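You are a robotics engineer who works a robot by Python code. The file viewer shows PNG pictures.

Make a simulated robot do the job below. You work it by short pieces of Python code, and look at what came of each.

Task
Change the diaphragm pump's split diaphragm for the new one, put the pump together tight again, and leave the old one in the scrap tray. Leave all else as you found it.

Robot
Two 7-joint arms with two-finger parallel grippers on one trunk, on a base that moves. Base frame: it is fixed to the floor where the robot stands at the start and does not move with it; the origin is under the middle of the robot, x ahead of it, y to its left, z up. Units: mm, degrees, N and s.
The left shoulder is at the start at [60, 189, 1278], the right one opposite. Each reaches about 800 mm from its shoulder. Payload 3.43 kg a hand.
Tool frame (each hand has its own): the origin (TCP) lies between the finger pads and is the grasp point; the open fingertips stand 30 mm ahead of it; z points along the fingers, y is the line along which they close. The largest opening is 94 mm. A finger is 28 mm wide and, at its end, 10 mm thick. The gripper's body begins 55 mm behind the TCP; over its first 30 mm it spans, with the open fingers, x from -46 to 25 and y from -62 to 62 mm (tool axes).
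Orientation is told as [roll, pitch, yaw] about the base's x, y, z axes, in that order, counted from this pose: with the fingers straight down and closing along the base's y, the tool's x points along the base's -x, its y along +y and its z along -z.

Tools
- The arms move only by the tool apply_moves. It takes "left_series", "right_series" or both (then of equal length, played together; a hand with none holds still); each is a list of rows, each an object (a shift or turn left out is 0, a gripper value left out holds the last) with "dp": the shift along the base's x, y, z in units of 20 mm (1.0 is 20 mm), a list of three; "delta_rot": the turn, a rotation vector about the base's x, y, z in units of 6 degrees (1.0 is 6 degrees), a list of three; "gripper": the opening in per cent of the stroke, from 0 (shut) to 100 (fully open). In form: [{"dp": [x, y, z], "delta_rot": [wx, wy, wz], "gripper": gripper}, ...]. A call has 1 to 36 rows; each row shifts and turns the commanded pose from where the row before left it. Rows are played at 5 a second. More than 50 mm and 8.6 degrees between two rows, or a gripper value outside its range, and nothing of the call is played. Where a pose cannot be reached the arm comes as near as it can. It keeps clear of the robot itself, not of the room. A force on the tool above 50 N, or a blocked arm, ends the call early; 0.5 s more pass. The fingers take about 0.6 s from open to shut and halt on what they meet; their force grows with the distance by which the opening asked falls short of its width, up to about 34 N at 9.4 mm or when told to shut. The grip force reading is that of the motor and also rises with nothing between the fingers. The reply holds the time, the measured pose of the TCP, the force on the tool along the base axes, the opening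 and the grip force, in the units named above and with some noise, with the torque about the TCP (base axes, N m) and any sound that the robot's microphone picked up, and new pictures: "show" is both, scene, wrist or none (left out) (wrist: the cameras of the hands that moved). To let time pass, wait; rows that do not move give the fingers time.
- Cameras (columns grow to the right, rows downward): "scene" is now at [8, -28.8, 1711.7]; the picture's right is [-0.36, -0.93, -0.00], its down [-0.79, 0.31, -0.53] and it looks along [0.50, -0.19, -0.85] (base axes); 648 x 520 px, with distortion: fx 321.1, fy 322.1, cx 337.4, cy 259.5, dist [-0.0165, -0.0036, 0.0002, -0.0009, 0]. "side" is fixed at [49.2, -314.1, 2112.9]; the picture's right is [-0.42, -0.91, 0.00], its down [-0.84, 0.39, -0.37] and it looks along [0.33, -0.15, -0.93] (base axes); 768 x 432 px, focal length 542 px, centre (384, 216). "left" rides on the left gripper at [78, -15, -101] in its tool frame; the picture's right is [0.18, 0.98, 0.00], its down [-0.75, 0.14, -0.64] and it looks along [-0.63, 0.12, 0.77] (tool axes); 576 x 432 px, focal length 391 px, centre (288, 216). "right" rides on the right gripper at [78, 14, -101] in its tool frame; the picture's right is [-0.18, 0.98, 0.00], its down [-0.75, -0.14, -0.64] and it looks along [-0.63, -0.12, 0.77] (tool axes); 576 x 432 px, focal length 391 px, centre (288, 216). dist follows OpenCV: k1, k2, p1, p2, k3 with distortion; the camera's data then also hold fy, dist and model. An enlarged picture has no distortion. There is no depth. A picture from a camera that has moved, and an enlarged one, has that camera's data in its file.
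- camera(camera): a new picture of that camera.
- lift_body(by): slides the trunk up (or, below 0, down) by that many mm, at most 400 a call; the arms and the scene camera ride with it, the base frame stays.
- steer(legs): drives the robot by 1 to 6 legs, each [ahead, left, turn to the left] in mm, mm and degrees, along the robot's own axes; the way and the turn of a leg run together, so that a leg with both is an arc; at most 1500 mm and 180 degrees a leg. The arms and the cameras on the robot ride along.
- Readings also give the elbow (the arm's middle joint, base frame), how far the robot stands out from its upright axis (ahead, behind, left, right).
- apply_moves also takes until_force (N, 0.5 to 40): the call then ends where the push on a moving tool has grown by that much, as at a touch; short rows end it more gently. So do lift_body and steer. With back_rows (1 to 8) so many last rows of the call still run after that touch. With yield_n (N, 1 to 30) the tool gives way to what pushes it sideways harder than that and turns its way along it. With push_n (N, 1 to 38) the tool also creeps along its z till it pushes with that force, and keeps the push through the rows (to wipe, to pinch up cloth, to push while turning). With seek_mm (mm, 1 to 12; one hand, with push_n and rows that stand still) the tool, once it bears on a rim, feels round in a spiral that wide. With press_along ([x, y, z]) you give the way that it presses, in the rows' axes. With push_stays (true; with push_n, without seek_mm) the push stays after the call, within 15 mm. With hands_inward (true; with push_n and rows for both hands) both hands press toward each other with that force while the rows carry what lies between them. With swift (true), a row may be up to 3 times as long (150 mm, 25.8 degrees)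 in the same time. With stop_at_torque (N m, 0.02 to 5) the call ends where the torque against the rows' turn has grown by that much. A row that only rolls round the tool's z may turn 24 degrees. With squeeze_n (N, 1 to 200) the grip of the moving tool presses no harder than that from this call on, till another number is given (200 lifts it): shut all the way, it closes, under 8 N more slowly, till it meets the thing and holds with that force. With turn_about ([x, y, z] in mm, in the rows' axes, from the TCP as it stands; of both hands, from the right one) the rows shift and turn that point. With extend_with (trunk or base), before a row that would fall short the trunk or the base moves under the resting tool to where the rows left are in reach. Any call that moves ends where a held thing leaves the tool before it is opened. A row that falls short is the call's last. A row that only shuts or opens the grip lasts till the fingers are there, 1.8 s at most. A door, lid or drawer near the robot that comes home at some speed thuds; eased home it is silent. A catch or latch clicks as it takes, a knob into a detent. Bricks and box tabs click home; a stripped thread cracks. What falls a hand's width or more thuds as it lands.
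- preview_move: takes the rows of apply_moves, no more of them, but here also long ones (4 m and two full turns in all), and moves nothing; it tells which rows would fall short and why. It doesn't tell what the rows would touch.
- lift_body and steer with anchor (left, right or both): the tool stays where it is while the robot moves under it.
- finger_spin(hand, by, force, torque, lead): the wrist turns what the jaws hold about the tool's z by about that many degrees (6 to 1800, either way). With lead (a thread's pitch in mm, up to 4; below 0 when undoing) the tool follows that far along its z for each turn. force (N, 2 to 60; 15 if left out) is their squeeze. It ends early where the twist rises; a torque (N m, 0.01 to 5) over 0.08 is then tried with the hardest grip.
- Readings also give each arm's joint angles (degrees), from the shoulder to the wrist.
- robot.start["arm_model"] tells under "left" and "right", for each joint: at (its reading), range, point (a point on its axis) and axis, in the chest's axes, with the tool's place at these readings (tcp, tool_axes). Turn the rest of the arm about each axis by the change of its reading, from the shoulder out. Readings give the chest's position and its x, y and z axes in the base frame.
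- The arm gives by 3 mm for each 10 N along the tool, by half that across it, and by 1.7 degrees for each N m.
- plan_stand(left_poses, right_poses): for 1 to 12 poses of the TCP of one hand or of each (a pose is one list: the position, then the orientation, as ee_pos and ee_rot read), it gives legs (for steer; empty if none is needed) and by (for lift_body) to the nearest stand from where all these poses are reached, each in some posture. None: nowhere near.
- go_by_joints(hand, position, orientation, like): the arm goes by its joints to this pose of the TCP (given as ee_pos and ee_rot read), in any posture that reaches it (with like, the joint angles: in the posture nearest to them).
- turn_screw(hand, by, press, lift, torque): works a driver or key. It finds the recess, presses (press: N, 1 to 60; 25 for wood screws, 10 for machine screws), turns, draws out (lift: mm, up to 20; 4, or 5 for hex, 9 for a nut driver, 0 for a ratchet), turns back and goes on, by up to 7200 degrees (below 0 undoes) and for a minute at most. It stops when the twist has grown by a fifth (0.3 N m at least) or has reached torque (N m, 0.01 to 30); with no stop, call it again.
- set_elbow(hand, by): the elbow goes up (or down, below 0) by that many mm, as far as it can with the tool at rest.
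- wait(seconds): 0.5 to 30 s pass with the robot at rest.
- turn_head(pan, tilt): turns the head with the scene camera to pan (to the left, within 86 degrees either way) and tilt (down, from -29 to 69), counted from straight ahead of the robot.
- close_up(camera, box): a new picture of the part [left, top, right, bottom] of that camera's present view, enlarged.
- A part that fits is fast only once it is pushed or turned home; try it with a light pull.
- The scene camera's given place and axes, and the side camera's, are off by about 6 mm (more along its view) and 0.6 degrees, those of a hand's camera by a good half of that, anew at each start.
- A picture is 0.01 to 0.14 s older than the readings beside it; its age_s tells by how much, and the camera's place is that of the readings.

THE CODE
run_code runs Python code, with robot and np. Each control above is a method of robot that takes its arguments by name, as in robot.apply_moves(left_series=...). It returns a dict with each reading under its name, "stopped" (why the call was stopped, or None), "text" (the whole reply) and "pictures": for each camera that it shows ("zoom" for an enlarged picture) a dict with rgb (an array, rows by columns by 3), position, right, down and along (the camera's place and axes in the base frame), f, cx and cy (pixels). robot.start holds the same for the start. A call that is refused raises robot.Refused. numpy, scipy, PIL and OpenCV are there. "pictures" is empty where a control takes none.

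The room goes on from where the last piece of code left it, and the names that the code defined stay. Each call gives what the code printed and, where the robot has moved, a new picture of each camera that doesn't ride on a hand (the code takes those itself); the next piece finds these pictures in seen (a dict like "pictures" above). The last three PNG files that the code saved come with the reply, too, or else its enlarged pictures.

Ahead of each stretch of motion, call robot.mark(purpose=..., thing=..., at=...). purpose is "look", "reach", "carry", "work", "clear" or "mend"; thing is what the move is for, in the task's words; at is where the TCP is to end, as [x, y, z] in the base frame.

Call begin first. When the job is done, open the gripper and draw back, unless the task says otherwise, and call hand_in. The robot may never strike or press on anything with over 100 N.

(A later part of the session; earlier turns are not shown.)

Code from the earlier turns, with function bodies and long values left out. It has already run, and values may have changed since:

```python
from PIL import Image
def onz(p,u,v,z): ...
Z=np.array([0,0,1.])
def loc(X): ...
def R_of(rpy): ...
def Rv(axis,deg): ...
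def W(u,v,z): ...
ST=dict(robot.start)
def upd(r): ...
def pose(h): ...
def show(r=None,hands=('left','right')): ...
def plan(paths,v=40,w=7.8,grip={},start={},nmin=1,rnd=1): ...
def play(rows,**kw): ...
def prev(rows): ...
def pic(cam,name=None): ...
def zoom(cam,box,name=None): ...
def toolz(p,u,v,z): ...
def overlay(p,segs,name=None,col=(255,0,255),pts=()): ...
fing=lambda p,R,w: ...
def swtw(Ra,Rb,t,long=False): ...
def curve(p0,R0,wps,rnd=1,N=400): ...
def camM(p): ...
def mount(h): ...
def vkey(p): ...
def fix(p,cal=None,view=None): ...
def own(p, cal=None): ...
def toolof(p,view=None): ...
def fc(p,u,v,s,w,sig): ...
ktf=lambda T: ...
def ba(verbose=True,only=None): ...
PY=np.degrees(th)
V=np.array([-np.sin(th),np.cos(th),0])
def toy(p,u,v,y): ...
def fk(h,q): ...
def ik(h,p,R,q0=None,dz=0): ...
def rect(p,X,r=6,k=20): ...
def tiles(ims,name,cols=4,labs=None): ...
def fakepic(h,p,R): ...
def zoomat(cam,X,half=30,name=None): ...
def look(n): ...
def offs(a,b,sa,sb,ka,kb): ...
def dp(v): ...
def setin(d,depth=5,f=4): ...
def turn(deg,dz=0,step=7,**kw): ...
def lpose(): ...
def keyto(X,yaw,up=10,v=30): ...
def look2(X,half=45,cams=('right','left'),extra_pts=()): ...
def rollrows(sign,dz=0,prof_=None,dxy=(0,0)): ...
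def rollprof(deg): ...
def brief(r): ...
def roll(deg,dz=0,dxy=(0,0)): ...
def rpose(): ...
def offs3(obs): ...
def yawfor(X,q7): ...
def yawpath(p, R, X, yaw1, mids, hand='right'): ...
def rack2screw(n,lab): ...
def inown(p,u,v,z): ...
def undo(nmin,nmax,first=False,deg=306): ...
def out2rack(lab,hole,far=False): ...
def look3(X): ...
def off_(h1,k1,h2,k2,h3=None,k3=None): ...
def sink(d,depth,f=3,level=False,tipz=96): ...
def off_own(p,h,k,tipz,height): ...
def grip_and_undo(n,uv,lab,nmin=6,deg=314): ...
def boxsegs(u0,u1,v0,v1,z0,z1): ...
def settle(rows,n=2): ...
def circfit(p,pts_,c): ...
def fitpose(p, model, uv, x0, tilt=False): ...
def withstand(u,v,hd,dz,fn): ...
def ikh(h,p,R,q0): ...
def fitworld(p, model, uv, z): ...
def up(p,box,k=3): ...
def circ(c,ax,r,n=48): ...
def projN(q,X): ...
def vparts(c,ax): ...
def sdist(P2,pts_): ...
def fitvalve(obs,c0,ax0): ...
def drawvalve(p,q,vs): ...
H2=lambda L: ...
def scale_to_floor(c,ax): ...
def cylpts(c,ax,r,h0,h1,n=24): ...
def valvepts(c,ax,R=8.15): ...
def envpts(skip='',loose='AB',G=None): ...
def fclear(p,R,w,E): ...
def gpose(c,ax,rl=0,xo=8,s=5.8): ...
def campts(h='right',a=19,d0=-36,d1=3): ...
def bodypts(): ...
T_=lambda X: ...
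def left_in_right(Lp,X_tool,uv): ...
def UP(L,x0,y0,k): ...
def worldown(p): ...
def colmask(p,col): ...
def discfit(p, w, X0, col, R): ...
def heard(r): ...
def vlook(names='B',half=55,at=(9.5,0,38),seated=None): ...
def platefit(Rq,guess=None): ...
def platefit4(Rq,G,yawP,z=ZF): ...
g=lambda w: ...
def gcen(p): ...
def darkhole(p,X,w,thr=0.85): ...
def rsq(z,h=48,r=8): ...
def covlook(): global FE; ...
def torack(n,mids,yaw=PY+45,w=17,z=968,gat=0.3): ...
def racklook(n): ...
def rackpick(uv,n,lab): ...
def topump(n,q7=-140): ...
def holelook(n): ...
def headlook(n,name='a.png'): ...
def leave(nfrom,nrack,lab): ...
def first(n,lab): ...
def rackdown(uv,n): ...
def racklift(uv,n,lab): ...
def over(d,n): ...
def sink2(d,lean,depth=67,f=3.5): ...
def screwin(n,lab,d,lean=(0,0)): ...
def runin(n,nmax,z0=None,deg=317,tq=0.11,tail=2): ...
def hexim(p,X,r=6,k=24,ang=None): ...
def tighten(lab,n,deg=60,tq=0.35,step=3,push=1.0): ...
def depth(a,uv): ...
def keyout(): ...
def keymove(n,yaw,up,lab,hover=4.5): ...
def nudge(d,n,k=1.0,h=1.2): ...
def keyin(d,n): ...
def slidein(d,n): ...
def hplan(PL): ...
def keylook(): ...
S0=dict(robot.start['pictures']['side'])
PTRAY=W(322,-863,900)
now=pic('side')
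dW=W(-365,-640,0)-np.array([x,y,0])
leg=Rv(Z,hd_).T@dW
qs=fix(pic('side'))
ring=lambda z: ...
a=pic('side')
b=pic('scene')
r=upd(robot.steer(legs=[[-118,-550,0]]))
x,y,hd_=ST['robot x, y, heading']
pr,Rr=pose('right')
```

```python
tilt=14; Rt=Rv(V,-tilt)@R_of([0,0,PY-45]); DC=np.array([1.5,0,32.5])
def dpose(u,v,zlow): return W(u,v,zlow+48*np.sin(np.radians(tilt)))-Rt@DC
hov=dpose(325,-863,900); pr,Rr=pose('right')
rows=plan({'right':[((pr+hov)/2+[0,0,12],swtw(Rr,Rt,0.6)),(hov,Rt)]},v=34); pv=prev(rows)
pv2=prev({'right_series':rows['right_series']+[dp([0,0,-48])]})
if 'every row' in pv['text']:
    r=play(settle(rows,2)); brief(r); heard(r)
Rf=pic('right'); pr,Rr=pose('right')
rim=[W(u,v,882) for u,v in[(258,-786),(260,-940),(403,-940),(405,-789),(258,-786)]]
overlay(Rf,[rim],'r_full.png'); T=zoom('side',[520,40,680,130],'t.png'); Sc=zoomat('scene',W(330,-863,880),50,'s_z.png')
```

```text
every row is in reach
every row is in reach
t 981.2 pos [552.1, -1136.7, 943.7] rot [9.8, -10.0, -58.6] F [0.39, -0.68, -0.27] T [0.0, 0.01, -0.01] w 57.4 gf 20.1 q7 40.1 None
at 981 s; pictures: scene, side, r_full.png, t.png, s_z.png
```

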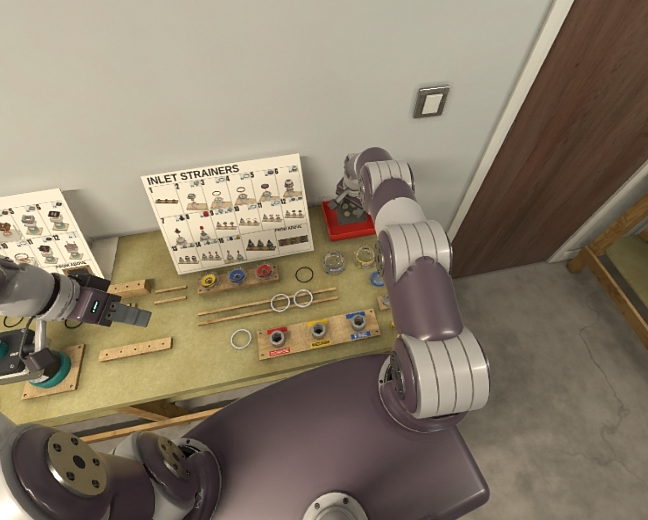

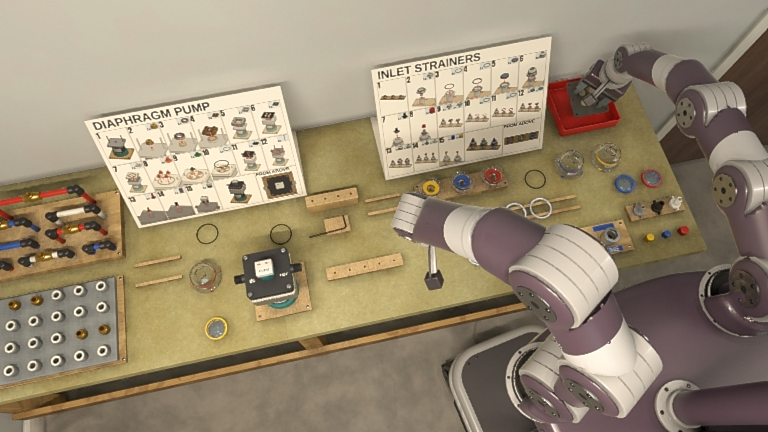

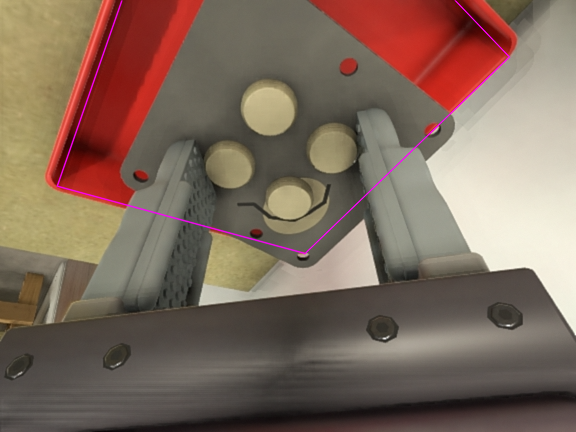

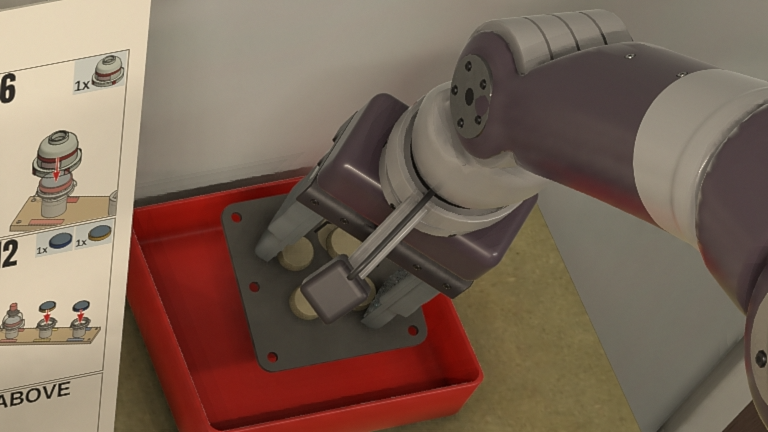

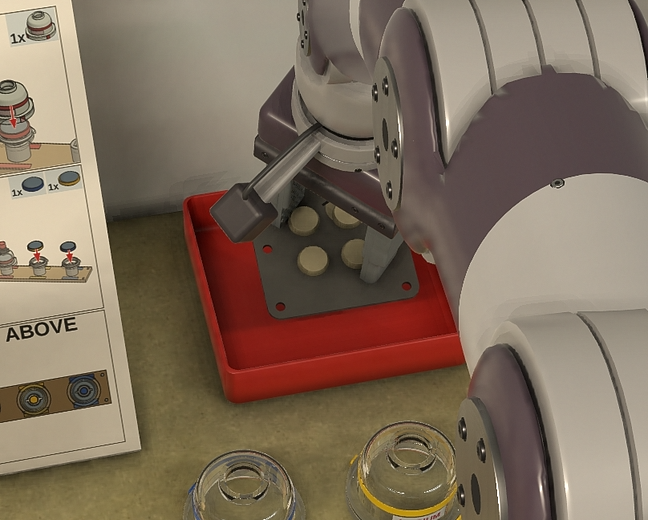

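```python
pr,Rr=pose('right'); ok=None
for tl in(9,10.5,12,14):
    tilt=tl; Rt=Rv(V,-tilt)@R_of([0,0,PY-45]); low=dpose(322,-863,859)
    rows=plan({'right':[(low,Rt)]},v=9); full={'right_series':rows['right_series']+[dp([0,0,-1.5])]*8}
    t_=robot.preview_move(**full)['text']; print(tl,t_[:90])
    if 'every row' in t_: ok=full; break
r=play(ok,until_force=2.5); brief(r); heard(r)
pr,Rr=pose('right'); print('centre',loc(pr+Rr@DC),'low edge z',(pr+Rr@DC)[2]-48*np.sin(np.radians(tilt)))
Sc=zoomat('scene',W(330,-863,880),50,'s_z.png'); Rf=pic('right','r_full.png')
```

```text
9 every row is in reach
t 984.6 pos [552.2, -1133.9, 894.6] rot [6.7, -6.1, -57.6] F [0.2, -0.8, -0.1] T [-0.04, -0.03, -0.04] w 57.4 gf 19.9 q7 39.9 stopped in row 12 (right hand): the force on the tool changed by as much as was asked; the commanded pose now lies on the row's line, as far along as the tool got
centre [ 321.78 -860.55  862.35] low edge z 854.8364635614097
at 985 s; pictures: scene, side, s_z.png, r_full.png
```

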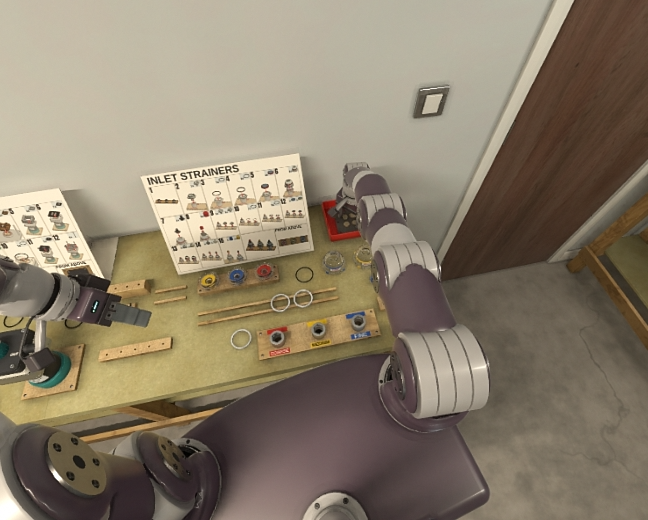

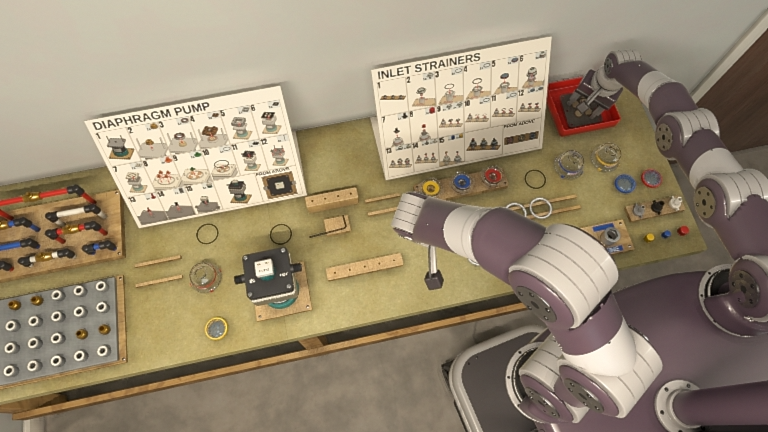

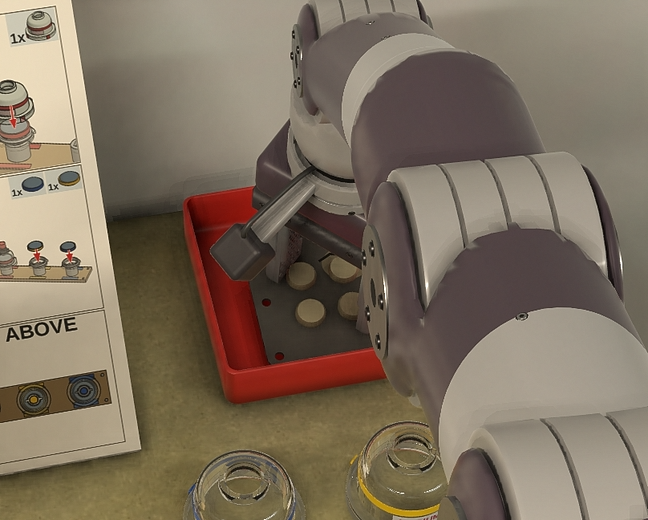

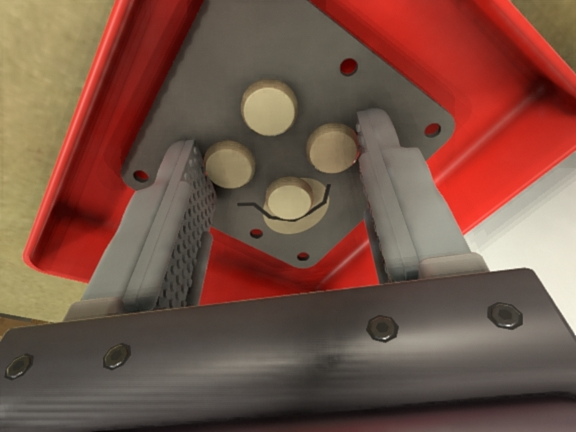

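```python
pr,Rr=pose('right'); end=W(130,-850,1060); Re=R_of([0,0,PY-45])
rows=plan({'right':[(pr-Rr[:,2]*45+[0,0,5],Rr),(W(250,-856,1010),swtw(Rr,Re,0.1)),(end,Re)]},v=34); pv=prev(rows)
robot.mark(purpose='clear',thing='old split diaphragm in the scrap tray',at=end.tolist())
r=upd(robot.apply_moves(right_series=[g(62),g(72),{}])); heard(r); brief(r)
r=play(rows,squeeze_n=200); heard(r); show(r)
T=zoom('side',[520,55,660,134],'t.png')
now=pic('side'); Image.fromarray(np.vstack([S0['rgb'],now['rgb']])).save('a.png')
```

```text
every row is in reach
t 986.4 pos [551.9, -1133.6, 894.4] rot [6.7, -6.0, -57.6] F [0.03, -0.01, -0.01] T [0.01, -0.01, -0.02] w 71.5 gf 0.1 q7 40.0 None
t 989.2 stopped: None
  left pos [296.9, -563.1, 1175.5] rot [-18.0, -14.0, -35.4] F [-0.2, -0.1, -0.4] T [0.01, -0.01, -0.02] w 16.4 gf 0.1 q [23.5, -1.2, 33.9, 108.0, 28.3, 50.6, -78.2]
  right pos [370.0, -1082.3, 1059.0] rot [-0.3, -0.1, -57.3] F [-1.1, -0.2, -0.4] T [0.02, 0.0, -0.03] w 71.5 gf 0.0 q [12.9, 30.4, 25.2, 92.4, -0.6, 32.0, 41.7]
at 989 s; pictures: scene, side, t.png, a.png
```

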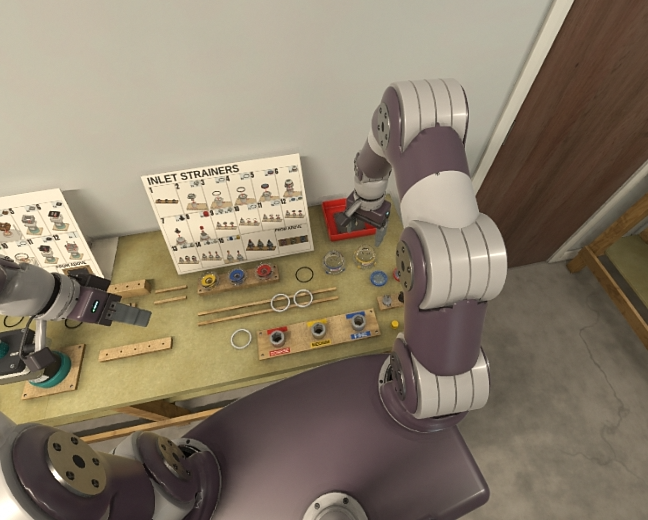

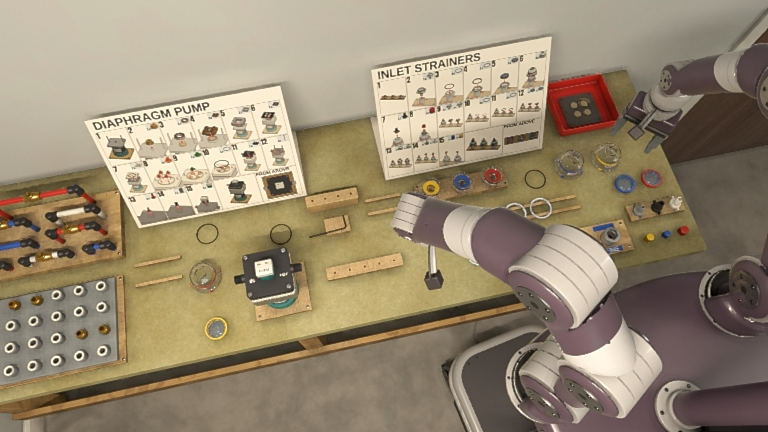

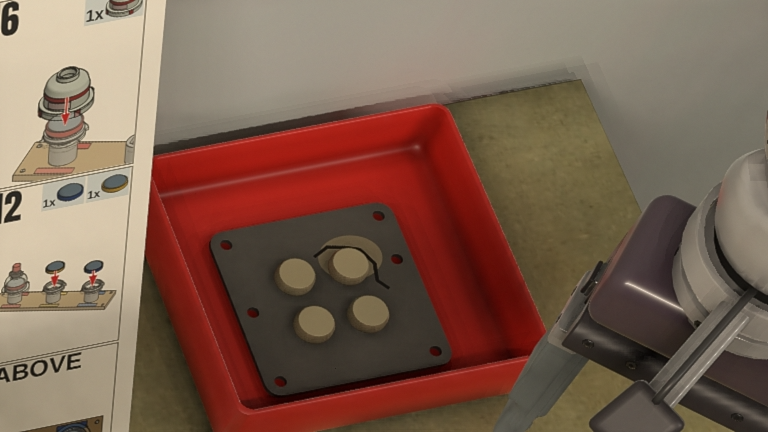

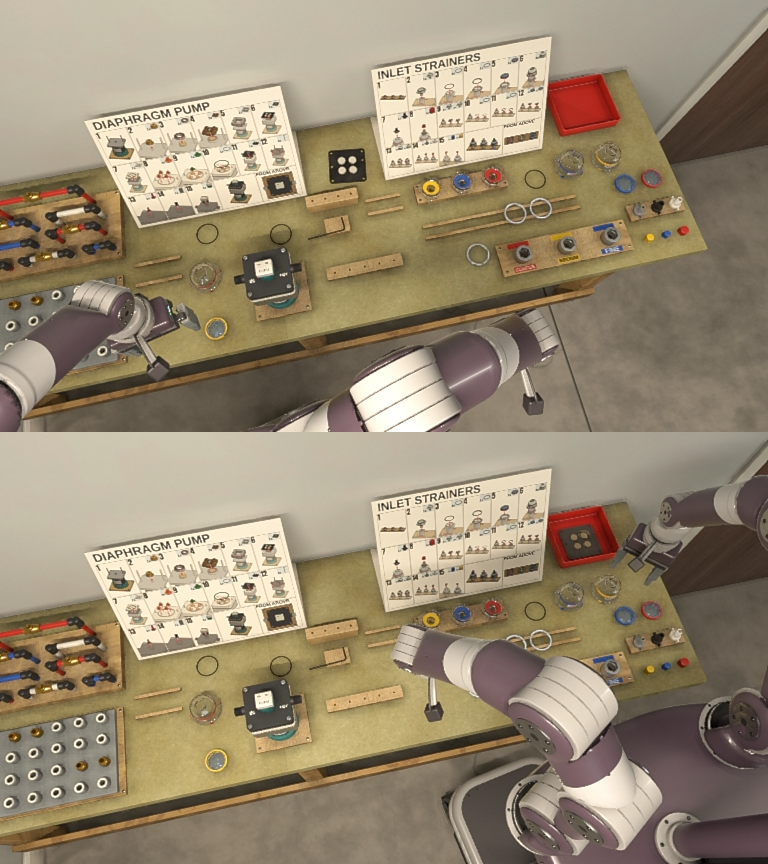

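Request:
hand_in()

```text
Handed in.
```

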